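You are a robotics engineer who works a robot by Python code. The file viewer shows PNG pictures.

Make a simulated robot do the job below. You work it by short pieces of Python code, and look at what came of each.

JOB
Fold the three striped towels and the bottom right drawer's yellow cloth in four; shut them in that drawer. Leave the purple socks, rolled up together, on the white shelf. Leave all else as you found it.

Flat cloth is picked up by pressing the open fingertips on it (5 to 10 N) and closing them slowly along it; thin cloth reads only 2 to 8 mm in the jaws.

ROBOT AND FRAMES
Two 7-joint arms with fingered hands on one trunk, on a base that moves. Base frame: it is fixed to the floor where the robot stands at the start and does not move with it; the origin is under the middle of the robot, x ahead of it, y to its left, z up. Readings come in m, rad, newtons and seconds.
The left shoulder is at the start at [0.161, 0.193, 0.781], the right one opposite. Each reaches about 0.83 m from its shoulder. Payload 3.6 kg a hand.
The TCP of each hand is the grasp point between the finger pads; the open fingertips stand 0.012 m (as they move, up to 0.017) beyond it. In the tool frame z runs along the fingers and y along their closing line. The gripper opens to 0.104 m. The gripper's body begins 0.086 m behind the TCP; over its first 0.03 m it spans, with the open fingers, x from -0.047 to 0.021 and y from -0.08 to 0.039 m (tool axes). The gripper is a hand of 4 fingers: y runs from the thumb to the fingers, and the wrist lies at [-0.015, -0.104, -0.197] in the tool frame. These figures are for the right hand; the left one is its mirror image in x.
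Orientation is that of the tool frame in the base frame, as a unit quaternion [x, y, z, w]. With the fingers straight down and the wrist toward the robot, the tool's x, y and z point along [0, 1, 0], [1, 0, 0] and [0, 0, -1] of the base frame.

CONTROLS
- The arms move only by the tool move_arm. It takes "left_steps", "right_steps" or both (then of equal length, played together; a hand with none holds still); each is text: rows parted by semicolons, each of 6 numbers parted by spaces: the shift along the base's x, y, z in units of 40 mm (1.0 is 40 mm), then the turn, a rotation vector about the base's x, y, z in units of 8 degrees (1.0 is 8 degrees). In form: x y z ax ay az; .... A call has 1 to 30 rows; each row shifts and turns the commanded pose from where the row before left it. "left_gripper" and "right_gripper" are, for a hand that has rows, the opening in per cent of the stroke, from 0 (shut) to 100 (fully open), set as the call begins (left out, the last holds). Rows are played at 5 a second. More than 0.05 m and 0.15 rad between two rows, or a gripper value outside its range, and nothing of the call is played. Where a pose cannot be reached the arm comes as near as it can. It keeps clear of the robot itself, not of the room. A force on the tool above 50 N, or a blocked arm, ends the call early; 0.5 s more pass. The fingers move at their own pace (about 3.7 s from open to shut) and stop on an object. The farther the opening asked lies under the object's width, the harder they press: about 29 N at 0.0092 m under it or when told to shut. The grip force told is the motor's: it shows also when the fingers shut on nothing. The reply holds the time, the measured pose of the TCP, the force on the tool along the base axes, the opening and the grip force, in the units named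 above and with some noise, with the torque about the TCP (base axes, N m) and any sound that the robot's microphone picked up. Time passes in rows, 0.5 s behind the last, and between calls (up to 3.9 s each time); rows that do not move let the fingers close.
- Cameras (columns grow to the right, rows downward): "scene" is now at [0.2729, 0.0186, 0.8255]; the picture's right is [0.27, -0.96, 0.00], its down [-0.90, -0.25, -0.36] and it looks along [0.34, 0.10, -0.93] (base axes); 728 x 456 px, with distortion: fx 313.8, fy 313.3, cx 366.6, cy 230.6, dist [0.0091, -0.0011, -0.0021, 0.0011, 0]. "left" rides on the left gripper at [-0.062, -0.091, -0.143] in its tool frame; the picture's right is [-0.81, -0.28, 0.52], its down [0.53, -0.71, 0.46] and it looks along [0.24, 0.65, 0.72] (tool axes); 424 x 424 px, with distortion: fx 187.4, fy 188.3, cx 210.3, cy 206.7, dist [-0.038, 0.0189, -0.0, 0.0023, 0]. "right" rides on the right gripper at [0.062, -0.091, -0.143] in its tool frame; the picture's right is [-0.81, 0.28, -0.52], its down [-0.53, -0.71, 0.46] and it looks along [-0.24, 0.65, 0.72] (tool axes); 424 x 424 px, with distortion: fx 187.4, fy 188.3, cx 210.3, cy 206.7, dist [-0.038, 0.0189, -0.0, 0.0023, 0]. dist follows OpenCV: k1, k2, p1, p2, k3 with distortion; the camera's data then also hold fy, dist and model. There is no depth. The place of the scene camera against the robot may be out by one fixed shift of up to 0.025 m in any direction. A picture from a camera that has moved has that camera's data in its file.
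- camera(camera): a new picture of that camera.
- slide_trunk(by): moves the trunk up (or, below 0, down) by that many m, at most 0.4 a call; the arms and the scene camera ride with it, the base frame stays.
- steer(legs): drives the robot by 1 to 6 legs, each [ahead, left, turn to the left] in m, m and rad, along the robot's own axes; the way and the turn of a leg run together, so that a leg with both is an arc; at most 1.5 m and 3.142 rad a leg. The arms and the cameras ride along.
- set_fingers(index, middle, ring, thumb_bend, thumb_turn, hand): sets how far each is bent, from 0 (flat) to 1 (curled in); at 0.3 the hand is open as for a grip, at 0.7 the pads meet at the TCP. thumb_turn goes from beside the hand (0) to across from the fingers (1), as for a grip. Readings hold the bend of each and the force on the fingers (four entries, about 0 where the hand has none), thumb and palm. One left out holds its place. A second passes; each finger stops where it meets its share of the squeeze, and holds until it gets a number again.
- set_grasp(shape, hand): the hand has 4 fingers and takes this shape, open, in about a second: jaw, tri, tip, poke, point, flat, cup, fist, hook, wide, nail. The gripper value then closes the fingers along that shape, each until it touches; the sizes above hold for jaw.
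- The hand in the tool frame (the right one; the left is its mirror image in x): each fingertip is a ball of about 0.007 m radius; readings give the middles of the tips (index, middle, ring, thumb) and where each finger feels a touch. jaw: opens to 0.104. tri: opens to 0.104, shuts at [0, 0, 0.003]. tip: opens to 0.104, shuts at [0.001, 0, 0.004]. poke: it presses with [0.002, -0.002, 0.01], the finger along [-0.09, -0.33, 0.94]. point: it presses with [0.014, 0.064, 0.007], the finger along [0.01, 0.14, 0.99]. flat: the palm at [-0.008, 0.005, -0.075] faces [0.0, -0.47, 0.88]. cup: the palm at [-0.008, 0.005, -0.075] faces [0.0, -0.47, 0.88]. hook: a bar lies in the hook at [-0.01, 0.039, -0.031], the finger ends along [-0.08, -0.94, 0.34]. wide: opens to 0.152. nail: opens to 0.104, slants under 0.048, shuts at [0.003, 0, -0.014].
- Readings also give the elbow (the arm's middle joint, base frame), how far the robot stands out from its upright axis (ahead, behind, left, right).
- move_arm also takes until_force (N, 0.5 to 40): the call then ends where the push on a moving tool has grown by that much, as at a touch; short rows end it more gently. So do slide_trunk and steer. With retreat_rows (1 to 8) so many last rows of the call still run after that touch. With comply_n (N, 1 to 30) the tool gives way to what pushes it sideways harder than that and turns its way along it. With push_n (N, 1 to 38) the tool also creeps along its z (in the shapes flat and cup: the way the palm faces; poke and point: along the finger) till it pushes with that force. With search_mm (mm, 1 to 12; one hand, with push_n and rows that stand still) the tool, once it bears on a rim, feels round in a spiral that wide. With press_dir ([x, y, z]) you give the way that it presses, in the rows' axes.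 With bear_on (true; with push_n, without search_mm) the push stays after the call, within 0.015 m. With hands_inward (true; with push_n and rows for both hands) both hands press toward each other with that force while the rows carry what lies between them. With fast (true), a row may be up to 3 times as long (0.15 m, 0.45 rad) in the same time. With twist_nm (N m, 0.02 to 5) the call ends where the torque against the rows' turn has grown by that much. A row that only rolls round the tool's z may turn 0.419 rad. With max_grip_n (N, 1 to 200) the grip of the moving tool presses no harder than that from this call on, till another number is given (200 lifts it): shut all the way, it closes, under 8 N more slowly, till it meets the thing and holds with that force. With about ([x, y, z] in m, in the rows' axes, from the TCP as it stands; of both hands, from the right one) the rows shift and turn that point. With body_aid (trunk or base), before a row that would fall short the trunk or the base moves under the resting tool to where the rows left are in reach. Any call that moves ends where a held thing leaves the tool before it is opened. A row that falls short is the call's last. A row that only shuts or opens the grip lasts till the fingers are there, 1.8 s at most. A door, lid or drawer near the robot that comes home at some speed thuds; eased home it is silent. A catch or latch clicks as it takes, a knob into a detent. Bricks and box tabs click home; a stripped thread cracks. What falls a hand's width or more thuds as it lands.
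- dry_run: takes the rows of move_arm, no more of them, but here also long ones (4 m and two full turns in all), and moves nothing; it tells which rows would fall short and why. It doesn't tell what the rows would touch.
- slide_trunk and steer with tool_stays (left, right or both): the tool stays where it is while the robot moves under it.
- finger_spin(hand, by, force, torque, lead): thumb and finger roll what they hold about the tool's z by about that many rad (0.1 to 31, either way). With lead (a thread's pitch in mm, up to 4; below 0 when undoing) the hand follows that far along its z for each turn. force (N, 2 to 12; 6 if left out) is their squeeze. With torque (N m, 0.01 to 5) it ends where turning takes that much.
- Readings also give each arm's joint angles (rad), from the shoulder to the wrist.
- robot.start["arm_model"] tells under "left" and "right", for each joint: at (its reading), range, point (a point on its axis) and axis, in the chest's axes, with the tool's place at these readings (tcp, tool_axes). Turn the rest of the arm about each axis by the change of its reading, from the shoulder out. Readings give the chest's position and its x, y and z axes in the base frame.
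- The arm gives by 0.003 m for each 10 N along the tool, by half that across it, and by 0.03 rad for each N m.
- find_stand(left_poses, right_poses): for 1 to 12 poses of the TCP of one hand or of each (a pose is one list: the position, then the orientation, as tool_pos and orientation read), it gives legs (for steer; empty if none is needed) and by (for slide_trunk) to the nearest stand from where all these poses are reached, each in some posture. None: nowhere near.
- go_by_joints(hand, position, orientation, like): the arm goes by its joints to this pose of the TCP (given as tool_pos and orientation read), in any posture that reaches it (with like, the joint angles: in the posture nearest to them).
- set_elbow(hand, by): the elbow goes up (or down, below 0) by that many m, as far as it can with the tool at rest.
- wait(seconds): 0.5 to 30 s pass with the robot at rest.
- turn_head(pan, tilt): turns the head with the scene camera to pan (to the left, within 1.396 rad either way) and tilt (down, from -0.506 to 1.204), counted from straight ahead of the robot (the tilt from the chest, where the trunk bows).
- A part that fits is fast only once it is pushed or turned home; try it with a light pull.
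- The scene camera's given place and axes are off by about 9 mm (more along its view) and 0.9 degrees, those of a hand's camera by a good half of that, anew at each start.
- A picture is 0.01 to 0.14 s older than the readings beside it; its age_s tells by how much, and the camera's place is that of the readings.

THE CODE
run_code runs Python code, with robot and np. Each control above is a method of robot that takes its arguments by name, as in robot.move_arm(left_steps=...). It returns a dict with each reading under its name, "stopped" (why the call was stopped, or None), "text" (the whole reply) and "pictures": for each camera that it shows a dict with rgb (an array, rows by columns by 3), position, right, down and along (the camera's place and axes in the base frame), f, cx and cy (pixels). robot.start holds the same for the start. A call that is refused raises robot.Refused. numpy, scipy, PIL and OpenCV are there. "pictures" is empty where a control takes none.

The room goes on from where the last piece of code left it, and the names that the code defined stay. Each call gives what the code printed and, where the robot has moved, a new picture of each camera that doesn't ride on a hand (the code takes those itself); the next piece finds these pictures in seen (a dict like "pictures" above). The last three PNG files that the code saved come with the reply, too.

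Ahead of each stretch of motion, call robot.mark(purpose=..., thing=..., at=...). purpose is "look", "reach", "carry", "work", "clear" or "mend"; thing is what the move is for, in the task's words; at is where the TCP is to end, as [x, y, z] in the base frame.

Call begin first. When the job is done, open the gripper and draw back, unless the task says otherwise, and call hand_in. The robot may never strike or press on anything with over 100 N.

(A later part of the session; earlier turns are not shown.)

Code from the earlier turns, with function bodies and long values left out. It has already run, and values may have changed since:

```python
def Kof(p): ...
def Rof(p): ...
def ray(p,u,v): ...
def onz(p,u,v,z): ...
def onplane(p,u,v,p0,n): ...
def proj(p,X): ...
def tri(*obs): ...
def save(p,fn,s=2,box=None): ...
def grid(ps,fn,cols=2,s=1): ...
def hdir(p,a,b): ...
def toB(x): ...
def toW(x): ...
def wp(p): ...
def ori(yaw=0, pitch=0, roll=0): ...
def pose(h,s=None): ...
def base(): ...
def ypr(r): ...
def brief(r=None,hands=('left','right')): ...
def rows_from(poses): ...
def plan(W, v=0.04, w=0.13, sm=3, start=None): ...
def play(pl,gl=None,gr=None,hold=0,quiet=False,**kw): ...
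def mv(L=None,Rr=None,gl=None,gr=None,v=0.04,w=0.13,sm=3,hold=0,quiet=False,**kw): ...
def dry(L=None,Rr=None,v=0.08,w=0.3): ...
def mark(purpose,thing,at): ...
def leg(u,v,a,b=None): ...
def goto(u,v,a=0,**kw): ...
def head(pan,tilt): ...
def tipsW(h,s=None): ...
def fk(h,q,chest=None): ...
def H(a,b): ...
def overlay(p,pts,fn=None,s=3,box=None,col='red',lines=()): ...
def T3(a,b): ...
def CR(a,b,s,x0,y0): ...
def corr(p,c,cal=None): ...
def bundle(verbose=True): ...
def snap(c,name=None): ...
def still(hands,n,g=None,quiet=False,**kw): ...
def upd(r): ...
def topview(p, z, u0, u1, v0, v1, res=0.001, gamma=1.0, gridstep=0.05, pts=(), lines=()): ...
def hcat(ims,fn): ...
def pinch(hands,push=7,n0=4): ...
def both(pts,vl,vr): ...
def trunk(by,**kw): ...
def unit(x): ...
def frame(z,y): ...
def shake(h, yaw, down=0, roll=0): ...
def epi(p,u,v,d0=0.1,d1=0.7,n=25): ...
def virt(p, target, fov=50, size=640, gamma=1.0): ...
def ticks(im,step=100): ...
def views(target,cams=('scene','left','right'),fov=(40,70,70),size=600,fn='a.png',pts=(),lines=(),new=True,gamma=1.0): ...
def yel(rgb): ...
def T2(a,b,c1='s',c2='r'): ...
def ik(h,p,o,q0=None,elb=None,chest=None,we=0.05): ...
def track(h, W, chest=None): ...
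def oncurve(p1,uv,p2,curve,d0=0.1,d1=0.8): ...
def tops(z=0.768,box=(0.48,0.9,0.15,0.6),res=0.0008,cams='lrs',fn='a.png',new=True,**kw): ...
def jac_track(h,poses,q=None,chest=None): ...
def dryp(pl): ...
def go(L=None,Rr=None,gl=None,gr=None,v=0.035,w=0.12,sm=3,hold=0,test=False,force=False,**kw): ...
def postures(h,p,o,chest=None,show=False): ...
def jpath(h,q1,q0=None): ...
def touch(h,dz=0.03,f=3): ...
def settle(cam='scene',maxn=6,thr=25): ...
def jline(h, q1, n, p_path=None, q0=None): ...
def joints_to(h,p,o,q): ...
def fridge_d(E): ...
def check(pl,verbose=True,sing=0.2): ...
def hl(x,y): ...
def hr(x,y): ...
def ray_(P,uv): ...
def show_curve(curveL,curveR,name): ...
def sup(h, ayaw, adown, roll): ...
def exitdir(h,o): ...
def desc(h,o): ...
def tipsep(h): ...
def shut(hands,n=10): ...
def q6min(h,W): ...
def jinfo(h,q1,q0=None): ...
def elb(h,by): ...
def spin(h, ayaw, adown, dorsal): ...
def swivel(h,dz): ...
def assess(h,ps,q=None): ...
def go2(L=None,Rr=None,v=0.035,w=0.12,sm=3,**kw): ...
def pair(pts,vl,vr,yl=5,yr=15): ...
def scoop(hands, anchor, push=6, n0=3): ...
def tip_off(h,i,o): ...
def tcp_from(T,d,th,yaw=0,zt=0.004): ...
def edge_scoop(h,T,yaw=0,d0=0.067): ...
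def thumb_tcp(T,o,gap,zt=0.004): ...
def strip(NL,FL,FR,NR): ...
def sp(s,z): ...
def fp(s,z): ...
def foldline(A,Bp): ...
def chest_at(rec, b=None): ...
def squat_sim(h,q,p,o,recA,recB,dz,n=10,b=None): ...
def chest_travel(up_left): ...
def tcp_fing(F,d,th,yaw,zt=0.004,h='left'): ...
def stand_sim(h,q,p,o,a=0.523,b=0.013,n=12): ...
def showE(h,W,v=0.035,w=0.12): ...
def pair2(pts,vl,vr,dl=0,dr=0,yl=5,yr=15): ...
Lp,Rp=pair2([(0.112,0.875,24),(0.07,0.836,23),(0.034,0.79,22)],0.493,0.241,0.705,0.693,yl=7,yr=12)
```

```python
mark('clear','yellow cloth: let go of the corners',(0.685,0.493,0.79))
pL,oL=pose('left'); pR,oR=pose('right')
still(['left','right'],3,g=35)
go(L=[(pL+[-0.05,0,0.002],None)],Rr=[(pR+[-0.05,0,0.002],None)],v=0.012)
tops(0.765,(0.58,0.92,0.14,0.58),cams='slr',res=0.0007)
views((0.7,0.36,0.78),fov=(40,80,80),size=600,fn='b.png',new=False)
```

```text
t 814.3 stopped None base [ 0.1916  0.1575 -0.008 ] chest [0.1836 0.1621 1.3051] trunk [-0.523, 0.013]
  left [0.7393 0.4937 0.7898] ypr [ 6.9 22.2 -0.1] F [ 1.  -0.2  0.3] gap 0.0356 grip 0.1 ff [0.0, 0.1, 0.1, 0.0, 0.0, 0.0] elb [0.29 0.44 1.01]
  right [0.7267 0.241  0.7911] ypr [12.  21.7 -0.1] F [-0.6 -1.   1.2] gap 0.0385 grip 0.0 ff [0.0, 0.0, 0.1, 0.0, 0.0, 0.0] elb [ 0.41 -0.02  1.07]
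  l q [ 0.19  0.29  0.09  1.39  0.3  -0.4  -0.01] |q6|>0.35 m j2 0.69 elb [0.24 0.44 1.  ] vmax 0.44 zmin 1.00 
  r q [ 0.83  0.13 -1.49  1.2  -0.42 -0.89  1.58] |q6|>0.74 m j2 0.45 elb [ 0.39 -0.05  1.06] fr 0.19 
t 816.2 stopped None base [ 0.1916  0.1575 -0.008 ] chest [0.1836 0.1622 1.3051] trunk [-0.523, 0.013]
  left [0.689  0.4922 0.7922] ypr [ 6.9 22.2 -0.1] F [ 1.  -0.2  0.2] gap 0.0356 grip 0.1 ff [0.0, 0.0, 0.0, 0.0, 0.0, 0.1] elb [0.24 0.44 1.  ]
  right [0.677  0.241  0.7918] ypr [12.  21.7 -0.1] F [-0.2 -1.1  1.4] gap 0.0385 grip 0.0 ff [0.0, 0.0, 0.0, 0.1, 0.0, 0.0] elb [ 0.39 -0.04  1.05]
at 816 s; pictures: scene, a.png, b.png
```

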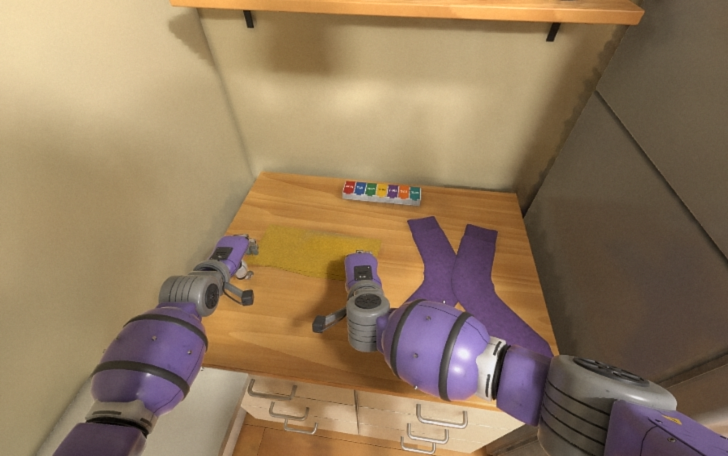

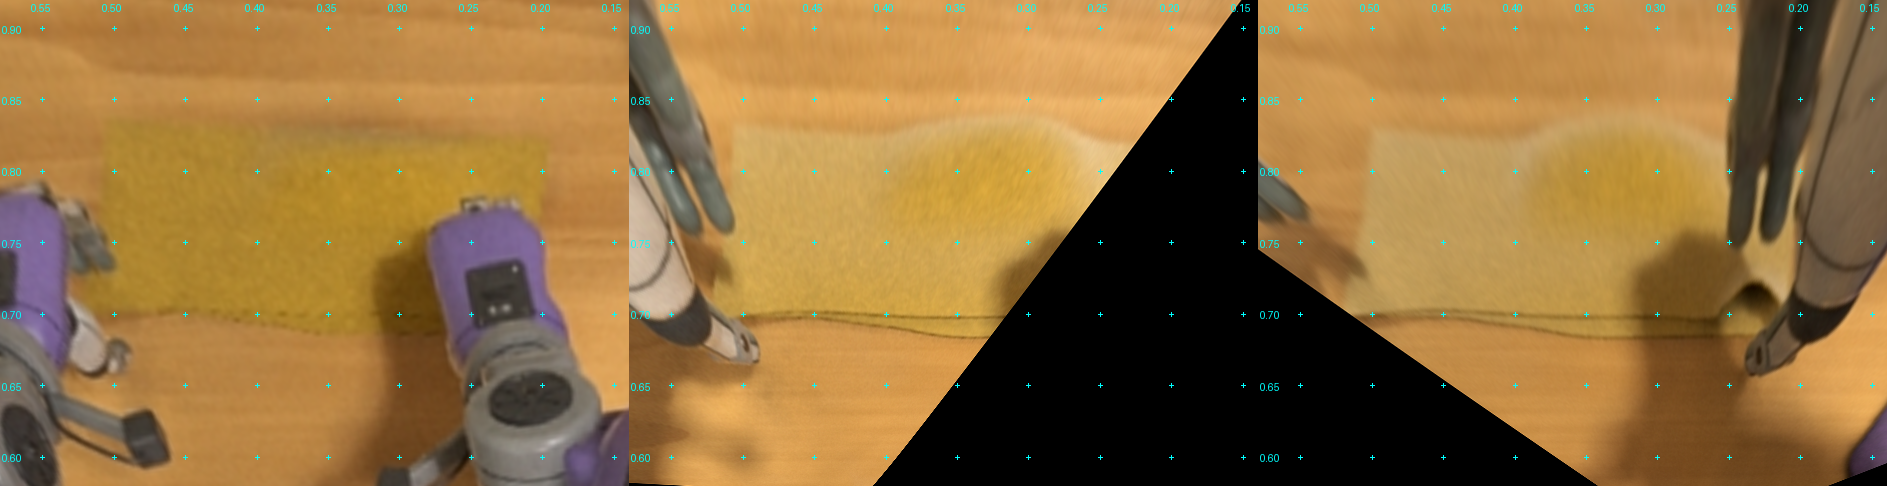

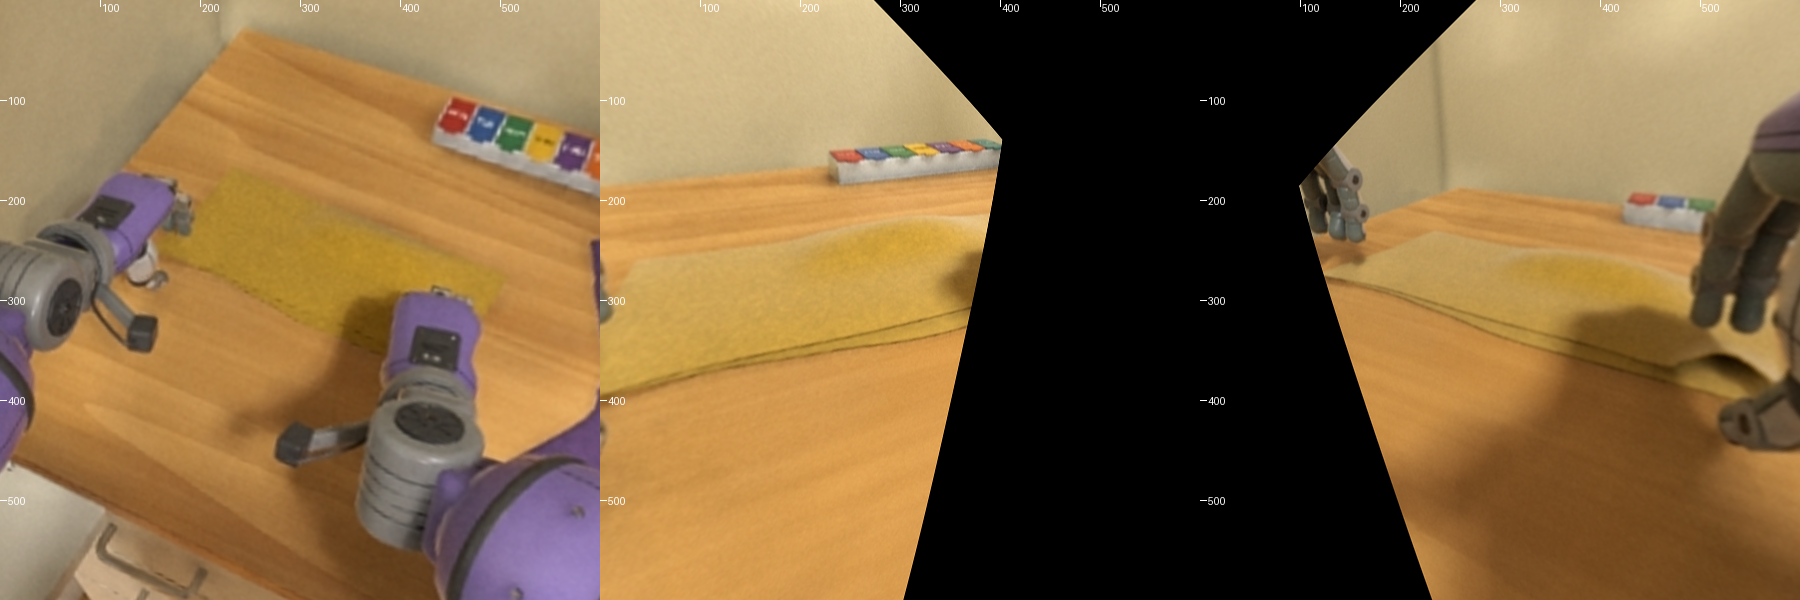

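```python
import linecache
mark('reach','yellow cloth: right short edge',(0.755,0.24,0.773))
Lw=[((0.685,0.485,0.835),ori(-5,12,0)),((0.73,0.39,0.88),ori(-45,3,0))]
Rw=[((0.665,0.20,0.86),ori(14,24,0)),((0.67,0.06,0.92),ori(12,34,0))]
go2(L=Lw,Rr=Rw,gl=65)
tops(0.765,box=(0.62,0.88,0.16,0.58),res=0.0005,cams='sl')
```

```text
right elbow [ 0.316 -0.007  1.011] [0.496, -0.007, -0.89, 1.192, -0.641, -0.679, 1.105] None
  l q [ 0.73  0.57 -0.44  1.23  1.15 -1.04 -0.74] |q6|>0.44 m j2 0.72 elb [0.37 0.51 1.09] vmax 0.53 zmin 1.01 
  r q [ 0.33  0.57 -0.71  1.91 -0.41 -0.67  1.02] |q6|>0.67 m j2 0.43 elb [ 0.26 -0.18  1.04] fr 0.15 
t 820.2 stopped None base [ 0.1916  0.1575 -0.008 ] chest [0.1833 0.1623 1.3054] trunk [-0.523, 0.013]
  left [0.731  0.3894 0.8803] ypr [-45.4   2.9   0.2] F [ 0.7  0.1 -0.1] gap 0.0694 grip 0.1 ff [0.1, 0.0, 0.0, 0.1, 0.0, 0.1] elb [0.37 0.51 1.09]
  right [0.67   0.0601 0.9208] ypr [12.  34.2 -0.1] F [-1.2 -0.4  1.7] gap 0.0385 grip 0.1 ff [0.1, 0.0, 0.0, 0.0, 0.1, 0.0] elb [ 0.26 -0.19  1.04]
at 820 s; pictures: scene, a.png
```

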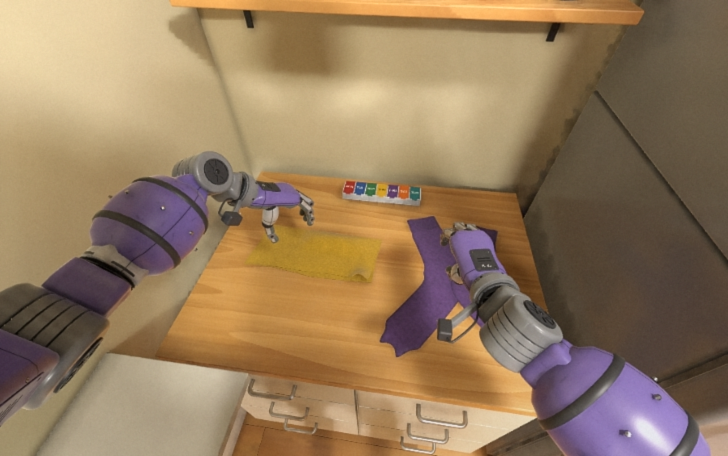

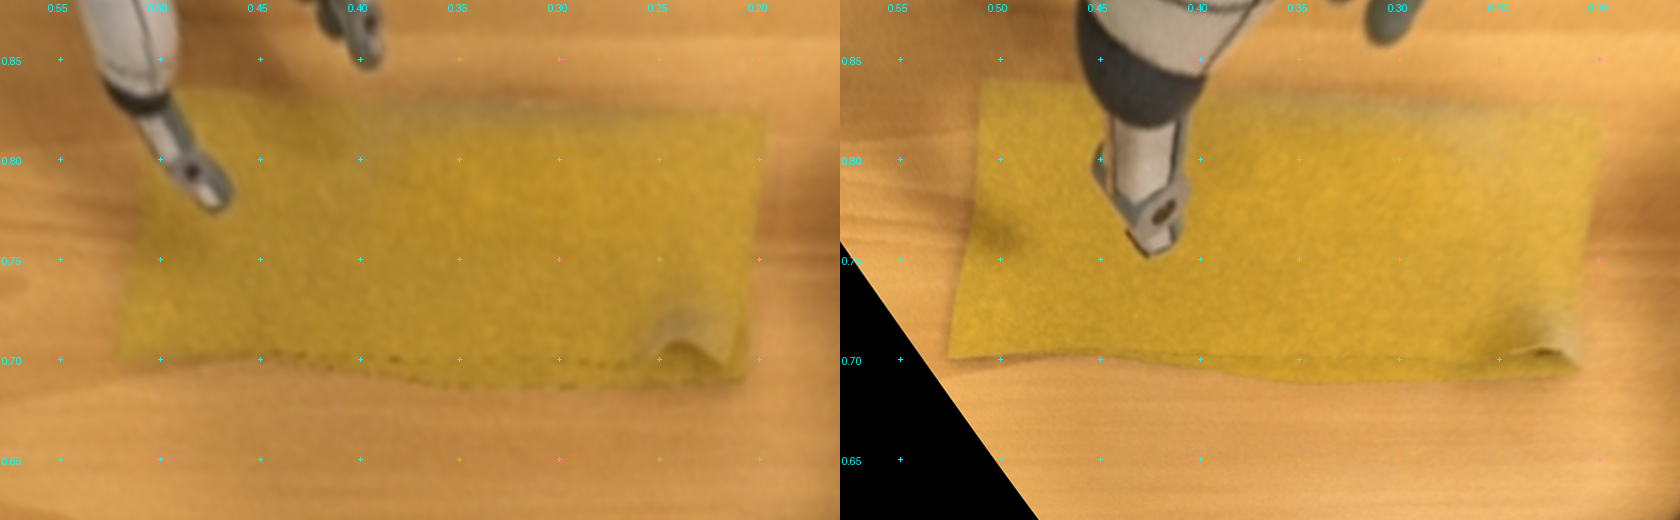

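```python
elb('right',-0.05)
trunk(-0.13,tool_stays='both')
mr,ml,ax,yaw2,Ls=strip((0.70,0.524),(0.836,0.508),(0.823,0.197),(0.69,0.208)); lat=np.array([ax[1],-ax[0]])
print(mr,ml,yaw2,Ls)
def sp(s,z): return np.r_[mr+ax*s-lat*0.005,z]
oL=ori(yaw2,-1,0)
go2(L=[(sp(0.032,0.80),oL),(sp(0.032,0.772),oL),(sp(0.066,0.772),oL),(sp(0.15,0.845),oL),(sp(0.23,0.795),ori(yaw2,5,0)),(sp(0.32,0.803),ori(yaw2+5,-14,0))],test=True)
```

```text
right elbow [ 0.203 -0.068  0.991] [0.089, 0.145, -0.243, 1.908, 0.009, -0.552, 0.115] None
t 824.3 stopped None base [ 0.1916  0.1575 -0.008 ] chest [0.2428 0.1614 1.1696] trunk [-0.393, 0.143]
  left [0.7303 0.3897 0.8808] ypr [-45.4   2.9   0.2] F [ 0.4  0.  -0.2] gap 0.0694 grip 0.0 ff [0.0, 0.1, 0.0, 0.0, 0.1, 0.0] elb [0.4  0.56 0.97]
  right [0.6701 0.0598 0.9218] ypr [11.9 34.5 -0.1] F [-0.9 -0.9  1.7] gap 0.0385 grip 0.2 ff [0.0, 0.0, 0.0, 0.0, 0.0, 0.0] elb [ 0.26 -0.06  0.85]
[0.61, 0.26, 0.48, 0.28] [0.8696, 0.1099, -0.4813]
[0.7565 0.2025] [0.768 0.516] -92.10081709848289 0.313710854131635
  l q [ 1.47  0.66 -0.62  0.79  1.26 -1.6  -1.6 ] |q6|>1.36 m j6 0.37 elb [0.49 0.53 1.03] vmax 0.56 zmin 0.96 
test True True
at 824 s; pictures: scene
```

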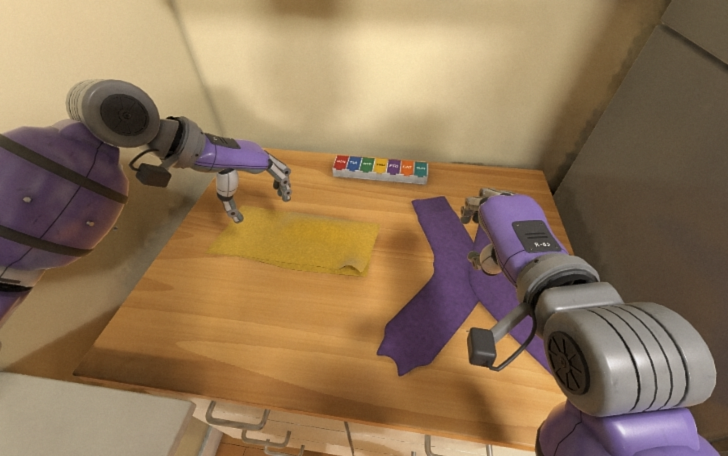

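```python
go2(L=[(sp(0.06,0.84),ori(yaw2+8,0,0)),(sp(0.032,0.795),oL)])
views(sp(0.03,0.775),cams=('scene','left'),fov=(22,55),size=600,pts=[np.r_[t[:2],0.76] for t in tipsW('left')])
```

```text
l q [ 1.33  0.33 -0.66  1.15  1.26 -1.47 -1.17] |q6|>1.36 m j6 0.52 elb [0.5  0.44 0.97] vmax 0.56 zmin 0.97 
t 826.6 stopped None base [ 0.1916  0.1575 -0.008 ] chest [0.2429 0.1614 1.1696] trunk [-0.393, 0.143]
  left [0.7526 0.2348 0.794 ] ypr [-92.   -1.2  -0.2] F [ 0.2  0.4 -0.1] gap 0.0694 grip 0.0 ff [0.1, 0.0, 0.0, 0.1, 0.0, 0.1] elb [0.5  0.43 0.97]
at 827 s; pictures: scene, a.png
```

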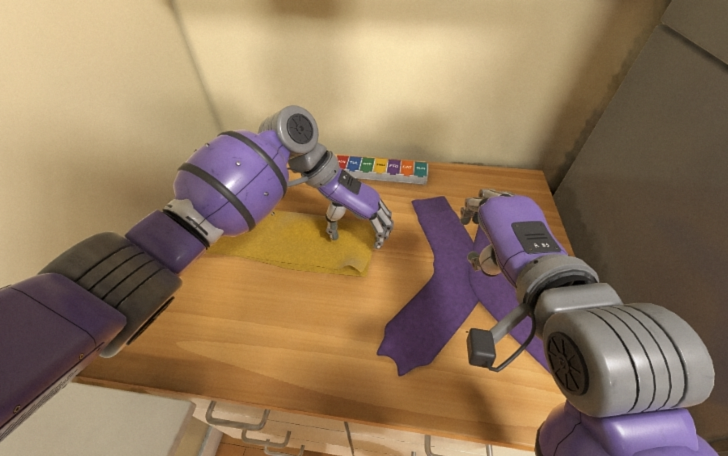

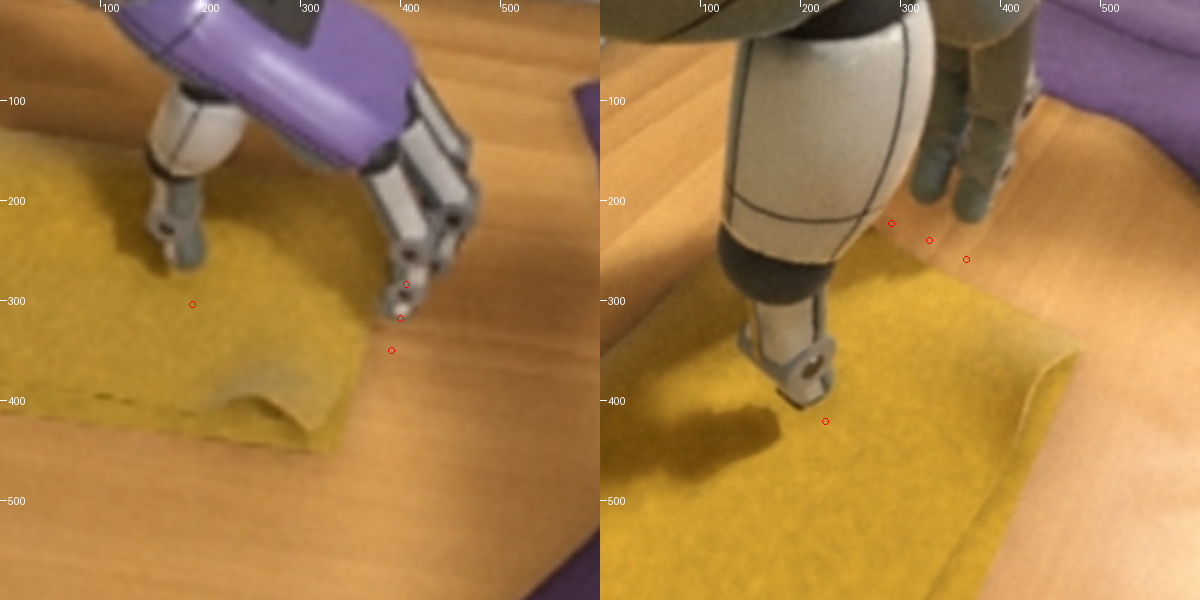

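```python
oL=ori(yaw2,0,0)
play(plan({'left':[(sp(0.0315,0.768),oL)]},0.004,0.1,1),until_force=2,quiet=True)
mark('work','yellow cloth: second fold',sp(0.235,0.79))
scoop(['left'],{'left':'thumb'})
views(sp(0.06,0.78),cams=('scene','left','right'),fov=(24,60,50),size=600)
```

```text
t 829.7 stopped None base [ 0.1916  0.1575 -0.008 ] chest [0.2421 0.1614 1.1697] trunk [-0.393, 0.143]
  left [0.753  0.2341 0.7721] ypr [-91.8  -0.6   0.1] F [-1.2  0.8  8.3] gap 0.0684 grip 0.0 ff [1.3, 1.5, 0.0, 0.1, 0.0, 0.0] elb [0.5  0.43 0.97]
t 833.4 stopped None base [ 0.1916  0.1575 -0.008 ] chest [0.2424 0.1614 1.1696] trunk [-0.393, 0.143]
  left [0.7544 0.2671 0.7733] ypr [-91.9  -0.2   0.4] F [-0.2 -0.5  4.9] gap 0.0 grip 29.4 ff [0.0, 0.1, 0.1, 0.0, 0.0, 0.0] elb [0.49 0.45 0.97]
  tipsep left [0.0134 0.012  0.0099]
[[0.748, 0.264, 0.769], [0.768, 0.265, 0.769], [0.783, 0.266, 0.774], [0.754, 0.277, 0.772]]
at 833 s; pictures: scene, a.png
```

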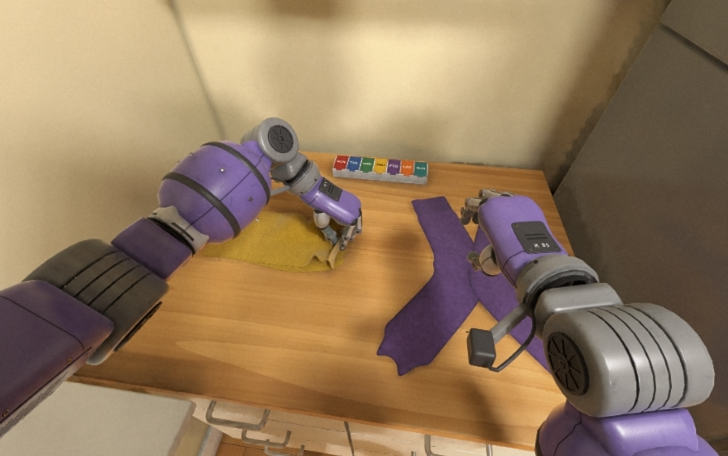

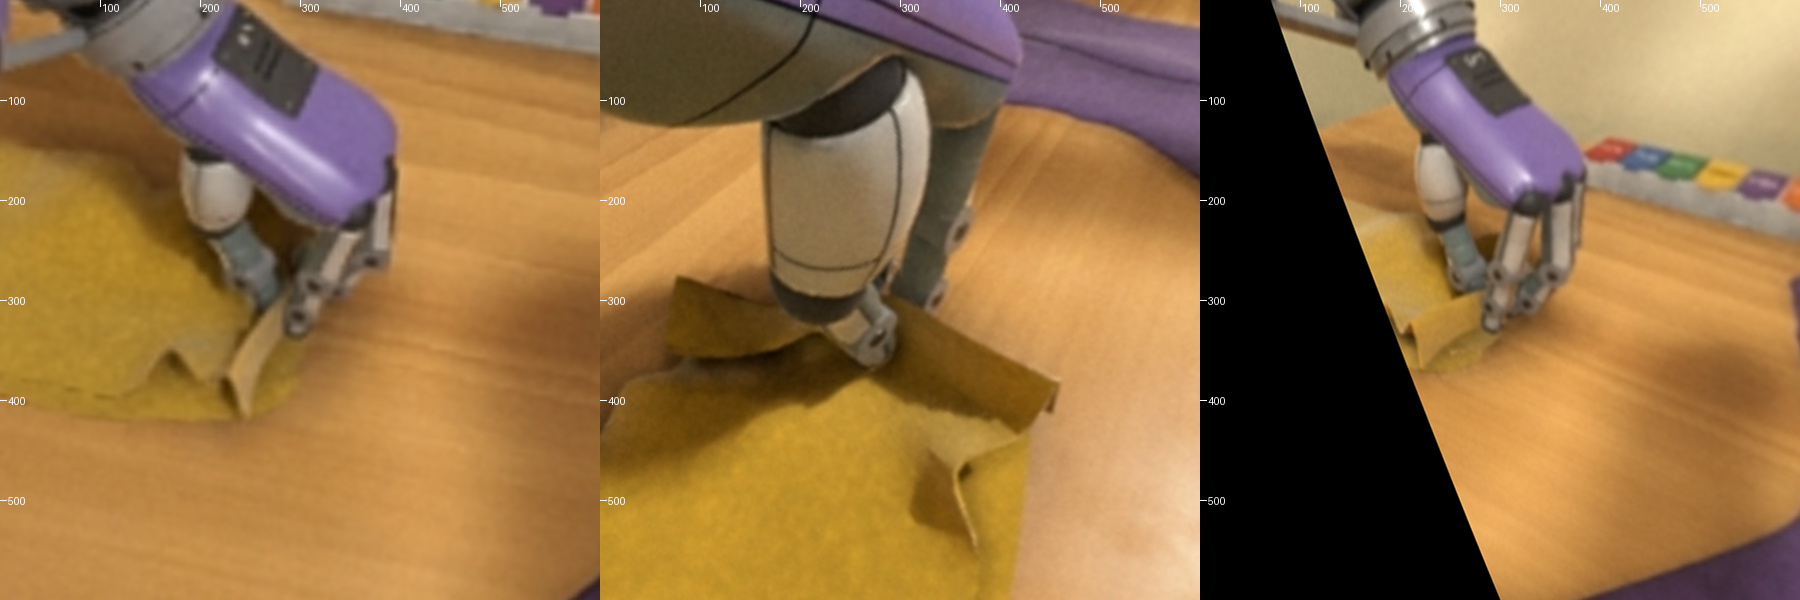

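```python
go2(L=[(sp(0.072,0.808),oL)],v=0.01)
print(tipsep('left'))
views(sp(0.07,0.785),cams=('scene','left','right'),fov=(22,60,40),size=600)
```

```text
l q [ 1.33  0.4  -0.6   1.16  1.31 -1.53 -1.22] |q6|>1.46 m j6 0.48 elb [0.5  0.46 0.98] vmax 0.46 zmin 0.97 
t 835.1 stopped None base [ 0.1916  0.1575 -0.008 ] chest [0.2428 0.1614 1.1696] trunk [-0.393, 0.143]
  left [0.7536 0.2754 0.8045] ypr [-91.9  -0.1  -0.1] F [ 0.1 -0.  -0.5] gap 0.0 grip 28.8 ff [0.0, 0.1, 0.1, 0.1, 0.1, 0.0] elb [0.5  0.46 0.98]
[0.0133 0.0114 0.0082]
at 835 s; pictures: scene, a.png
```

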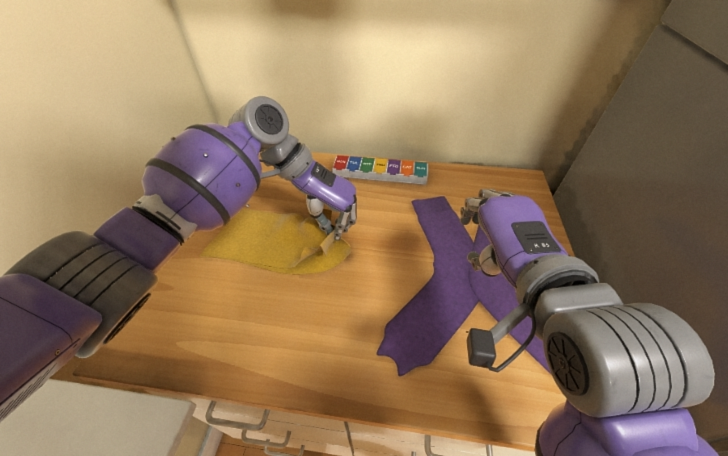

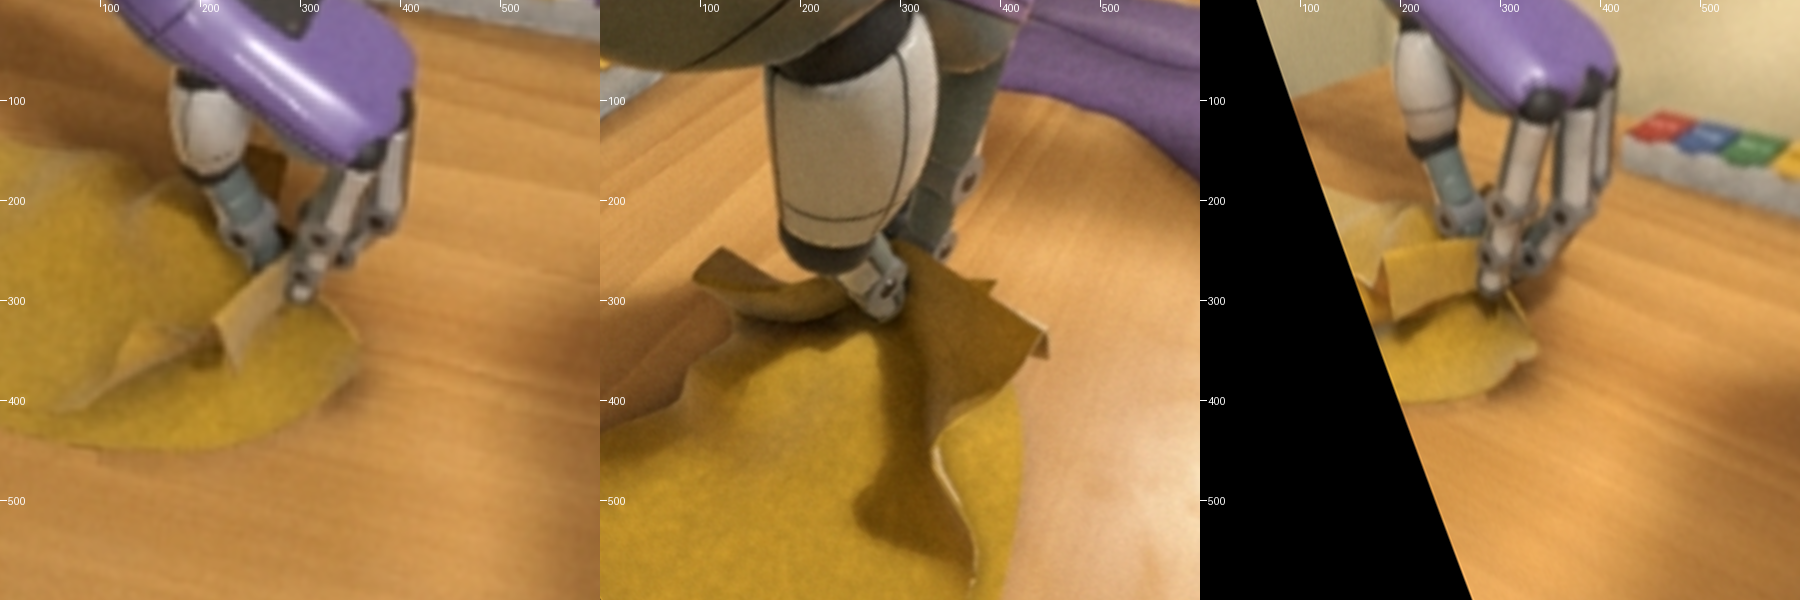

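```python
views(np.array([0.745,0.255,0.785]),cams=('scene','right'),fov=(13,20),size=800,gamma=0.8)
```

```text
at 835 s; pictures: a.png
```

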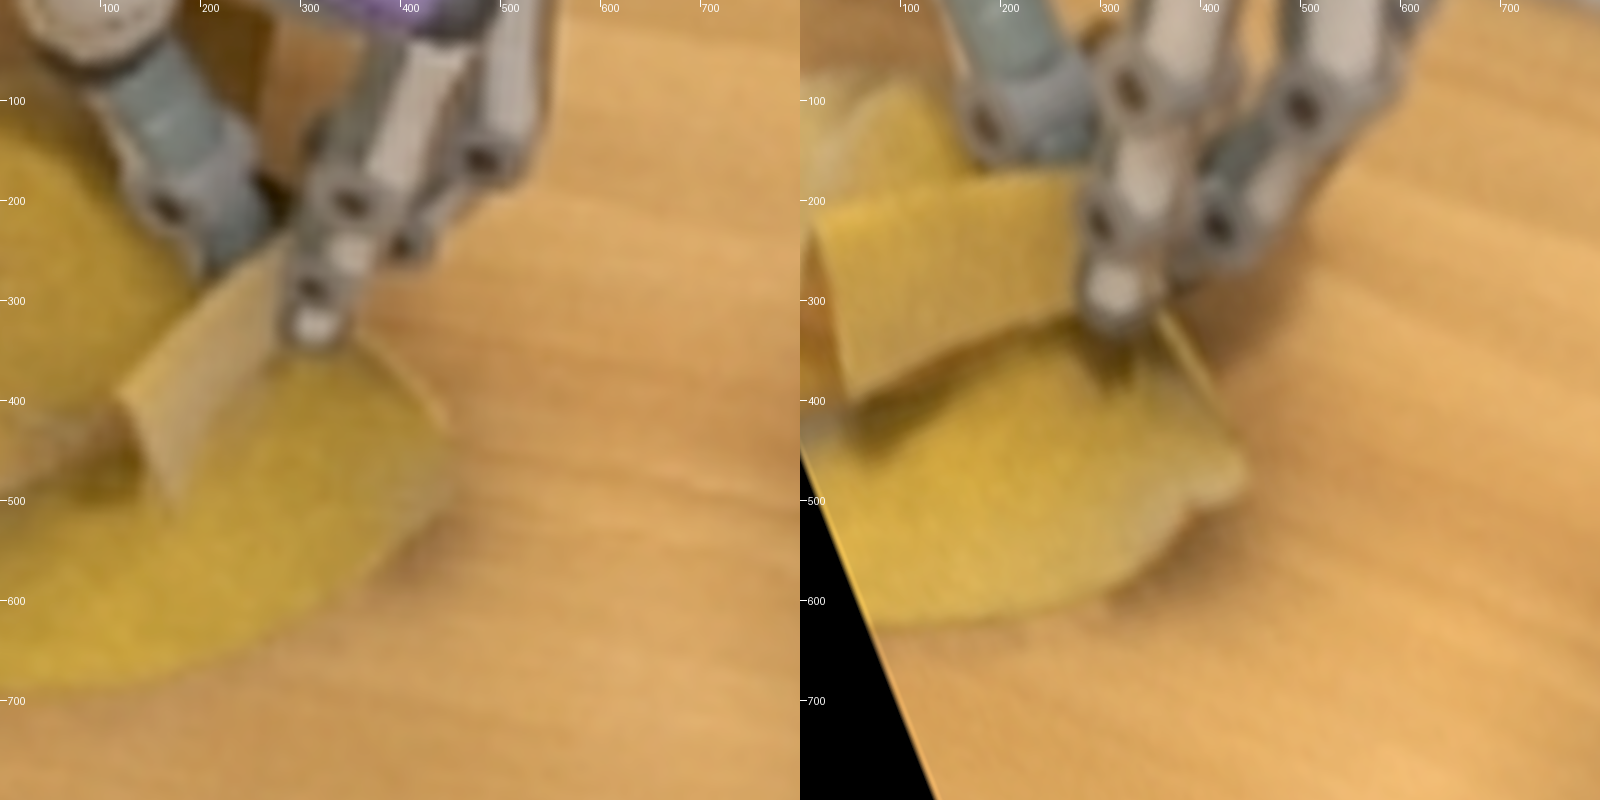

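```python
go2(L=[(sp(0.10,0.828),ori(yaw2,2,0)),(sp(0.15,0.845),ori(yaw2,4,0))],v=0.012)
print(tipsep('left'))
views(sp(0.14,0.80),cams=('scene','left','right'),fov=(30,70,40),size=600)
```

```text
l q [ 1.36  0.53 -0.5   1.11  1.44 -1.64 -1.35] |q6|>1.53 m j6 0.36 elb [0.49 0.5  1.  ] vmax 0.50 zmin 0.98 
t 837.7 stopped None base [ 0.1916  0.1575 -0.008 ] chest [0.2428 0.1614 1.1696] trunk [-0.393, 0.143]
  left [0.7564 0.3528 0.8452] ypr [-92.6   4.   -0.3] F [-0.2  0.2 -0.2] gap 0.0 grip 28.7 ff [0.1, 0.0, 0.1, 0.1, 0.1, 0.0] elb [0.49 0.49 1.  ]
[0.0133 0.0116 0.0082]
at 838 s; pictures: scene, a.png
```

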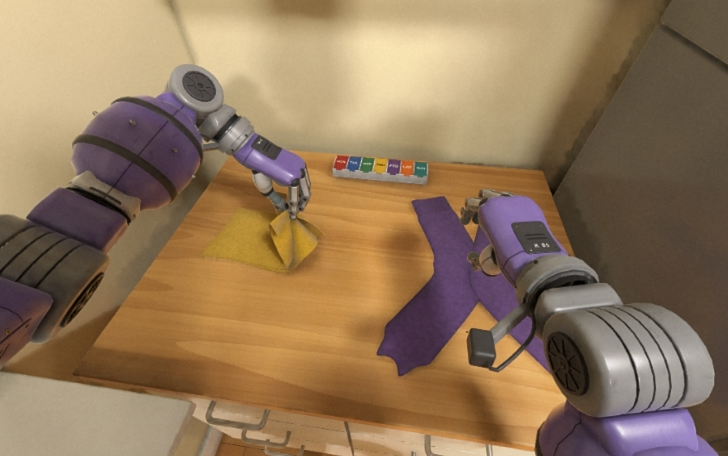

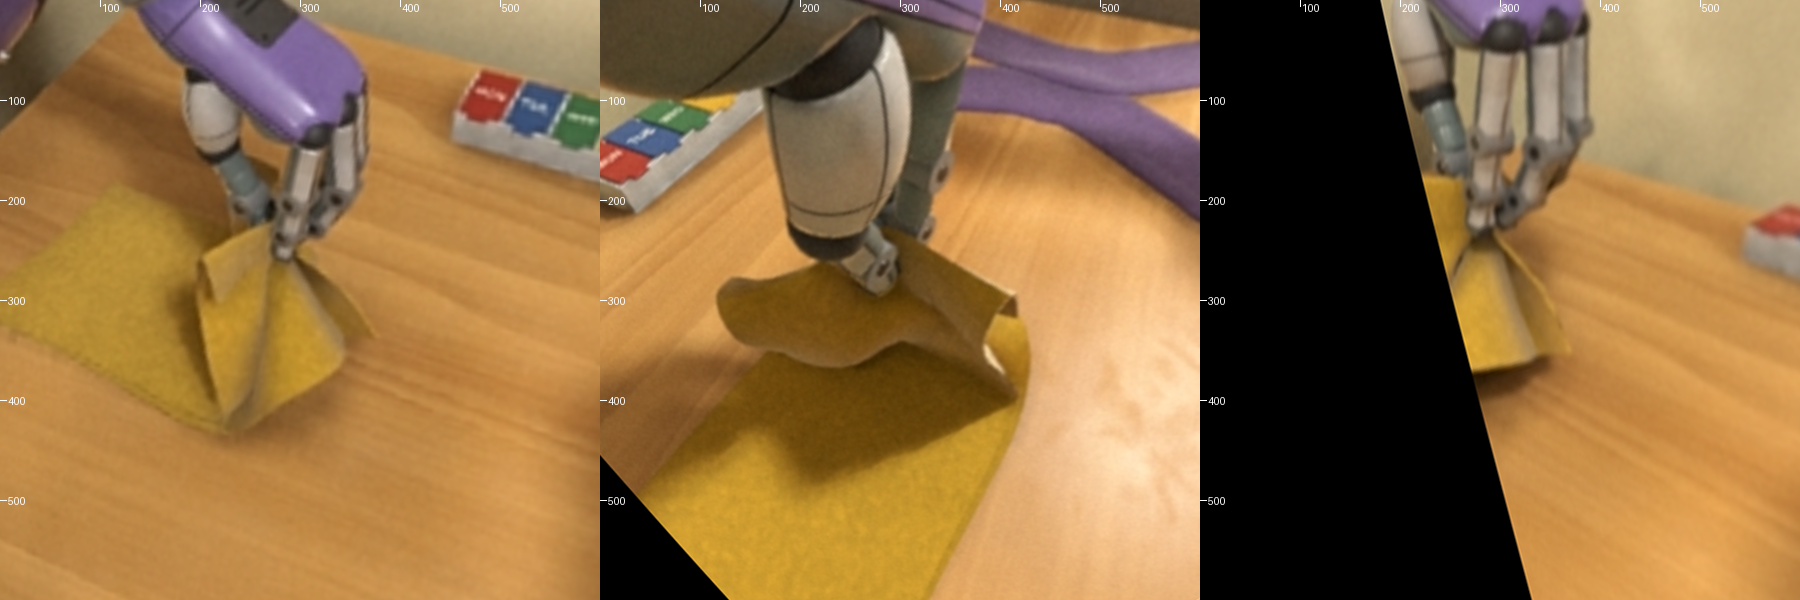

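```python
go2(L=[(sp(0.195,0.828),ori(yaw2,6,0)),(sp(0.228,0.80),ori(yaw2,6,0))],v=0.012)
print(tipsep('left'))
views(sp(0.19,0.785),cams=('scene','left','right'),fov=(30,70,40),size=600)
tops(0.768,box=(0.62,0.88,0.22,0.58),res=0.0005,cams='s',fn='b.png',new=False)
```

```text
l q [ 1.41  0.55 -0.48  0.73  1.45 -1.66 -1.69] |q6|>1.66 m j6 0.34 elb [0.5  0.5  1.01] vmax 0.51 zmin 1.00 
t 840.5 stopped None base [ 0.1916  0.1575 -0.008 ] chest [0.2428 0.1614 1.1696] trunk [-0.393, 0.143]
  left [0.7601 0.4302 0.8   ] ypr [-91.8   6.1   0. ] F [-0.  -0.3 -0.3] gap 0.0 grip 29.3 ff [0.0, 0.1, 0.0, 0.0, 0.1, 0.1] elb [0.5  0.5  1.01]
[0.0133 0.0116 0.0082]
at 840 s; pictures: scene, a.png, b.png
```

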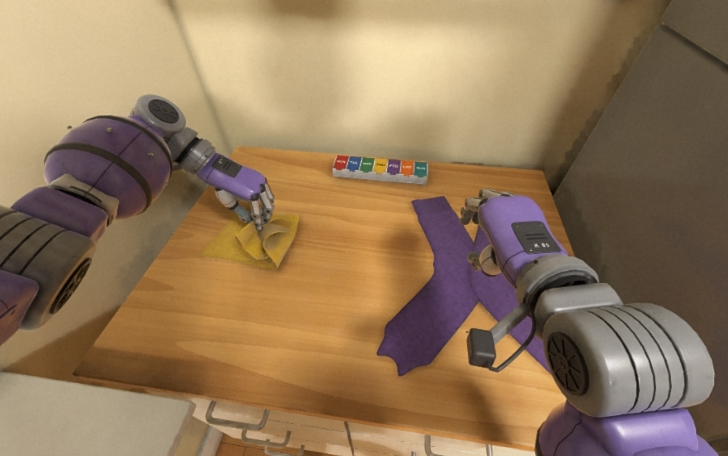

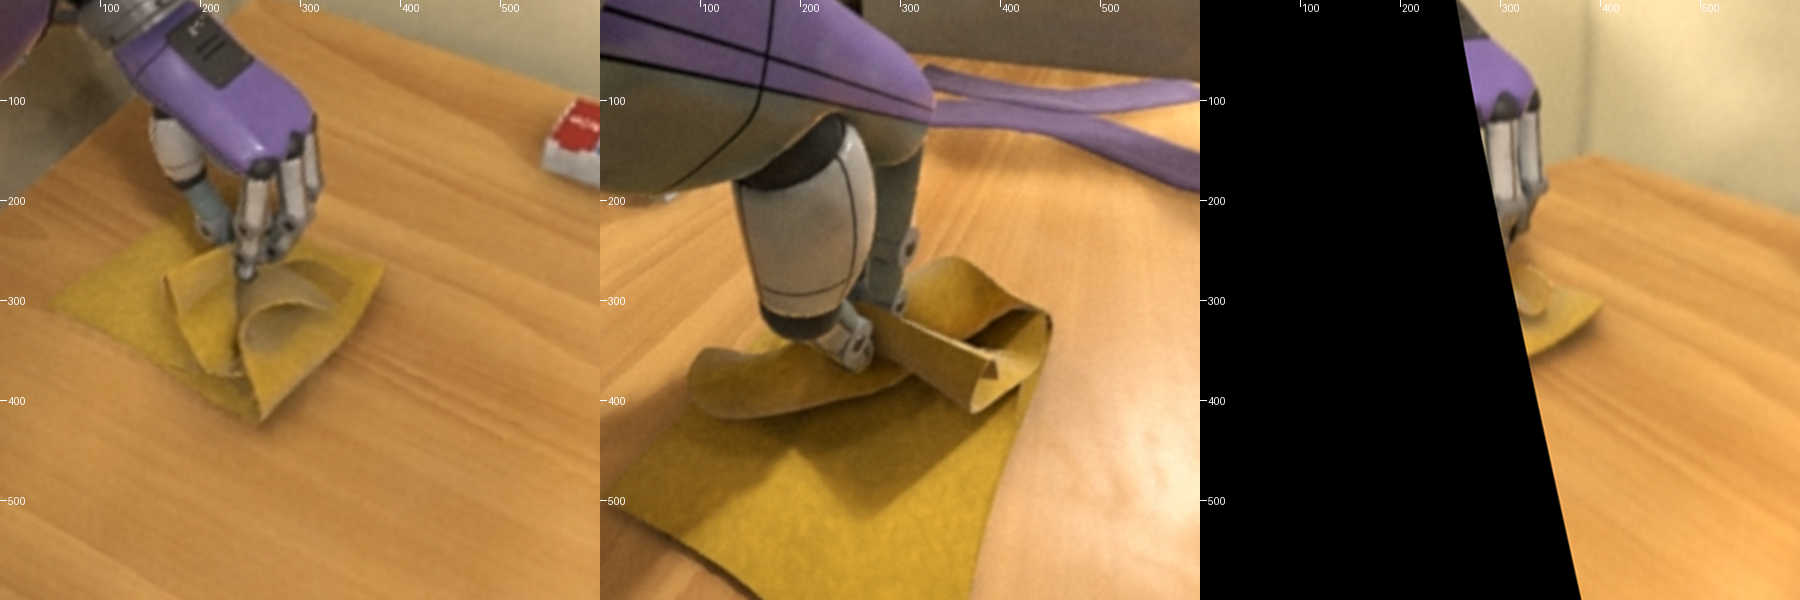

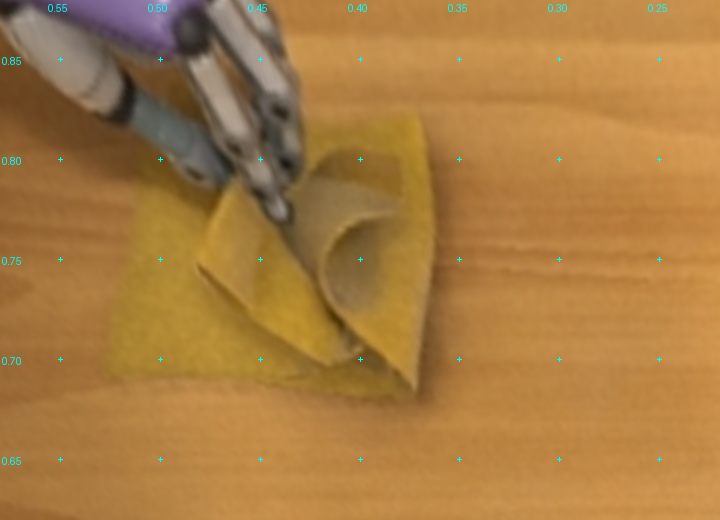

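```python
mark('work','yellow cloth: smooth the fold',sp(0.31,0.80))
go2(L=[(sp(0.248,0.796),ori(yaw2,2,0))],gl=40,v=0.003,sm=1,hold=1)
views(sp(0.22,0.78),cams=('scene','left'),fov=(24,70),size=600)
tops(0.768,box=(0.62,0.88,0.30,0.58),res=0.0005,cams='s',fn='b.png',new=False)
```

```text
l q [ 1.43  0.56 -0.5   0.71  1.4  -1.66 -1.71] |q6|>1.66 m j6 0.35 elb [0.5  0.51 1.02] vmax 0.51 zmin 1.01 
t 842.4 stopped None base [ 0.1916  0.1575 -0.008 ] chest [0.2428 0.1615 1.1696] trunk [-0.393, 0.143]
  left [0.761  0.4514 0.7956] ypr [-92.2   2.2   0.4] F [ 0.3 -0.  -0.1] gap 0.0432 grip 0.0 ff [0.0, 0.0, 0.0, 0.0, 0.1, 0.1] elb [0.5  0.51 1.02]
at 842 s; pictures: scene, a.png, b.png
```

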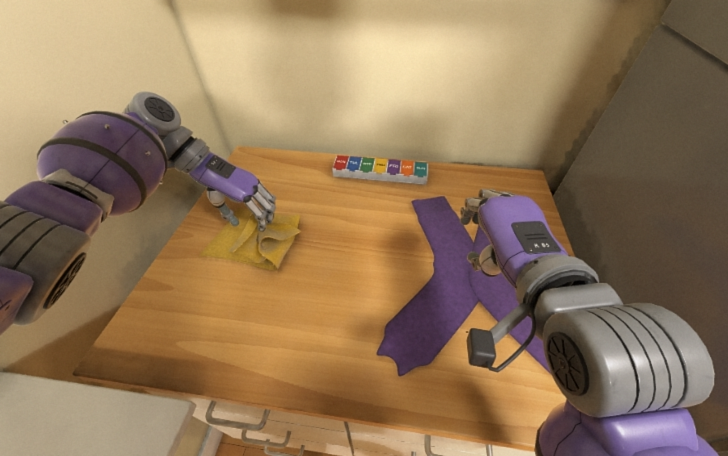

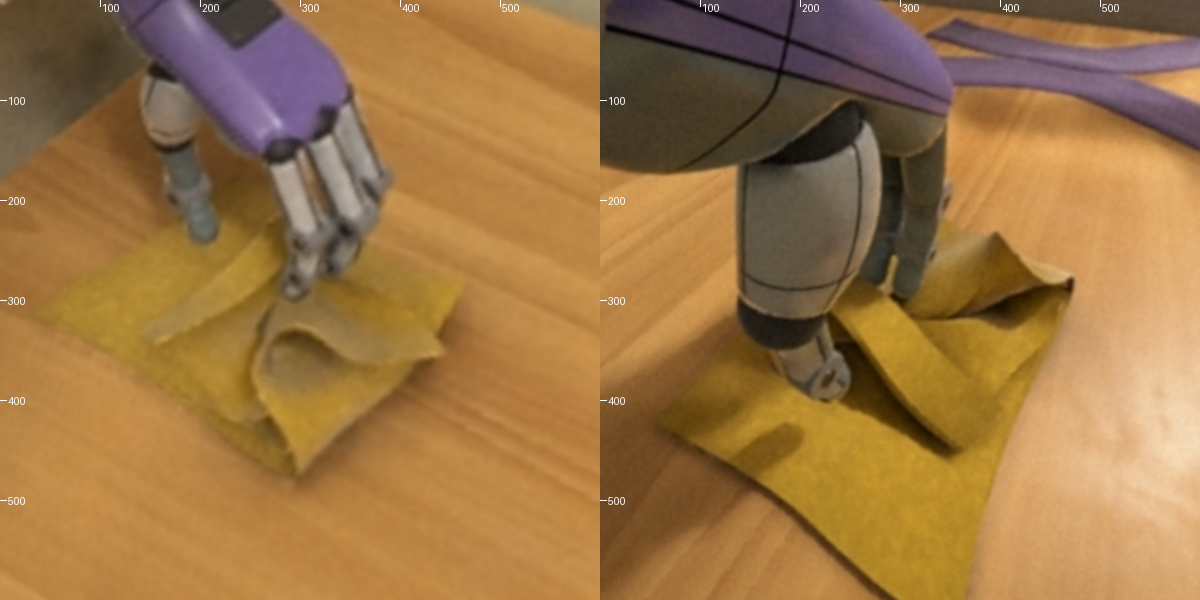

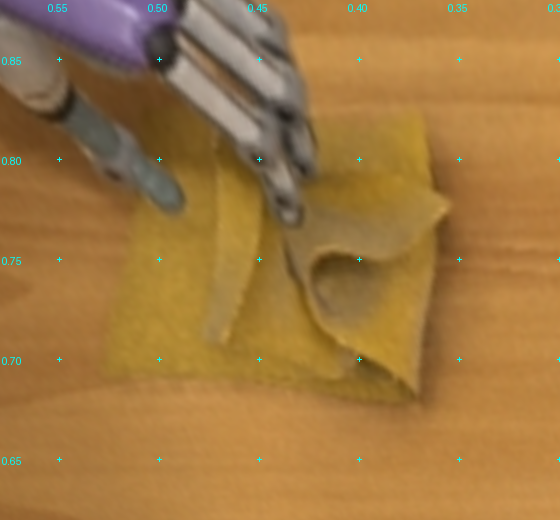

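```python
o=ori(yaw2,-20,0); off=(tip_off('left',0,o)+tip_off('left',1,o))/2
print(np.round(tipsW('left'),3).tolist(),off)
def fpv(u,v,z): return np.array([u,v,z])-off
go2(L=[(fpv(0.757,0.437,0.778),o),(fpv(0.757,0.47,0.775),o),(fpv(0.757,0.52,0.775),o)],v=0.007,sm=2,w=0.09)
views(sp(0.23,0.78),cams=('scene','left'),fov=(24,70),size=600)
tops(0.768,box=(0.62,0.88,0.30,0.58),res=0.0005,cams='s',fn='b.png',new=False)
```

```text
[[0.754, 0.423, 0.792], [0.771, 0.422, 0.794], [0.787, 0.422, 0.797], [0.762, 0.48, 0.791]] [ 0.0014 -0.026  -0.0131]
  l q [ 1.45  0.66 -0.64  0.8   1.18 -1.6  -1.69] |q6|>1.60 m j6 0.36 elb [0.49 0.53 1.03] vmax 0.53 zmin 1.01 
t 846.5 stopped None base [ 0.1916  0.1575 -0.008 ] chest [0.2428 0.1614 1.1696] trunk [-0.393, 0.143]
  left [0.7559 0.5457 0.7881] ypr [-92.1 -19.9  -0. ] F [0.9 0.2 0.6] gap 0.0424 grip 0.0 ff [0.0, 0.0, 0.0, 0.1, 0.0, 0.1] elb [0.49 0.53 1.03]
at 847 s; pictures: scene, a.png, b.png
```

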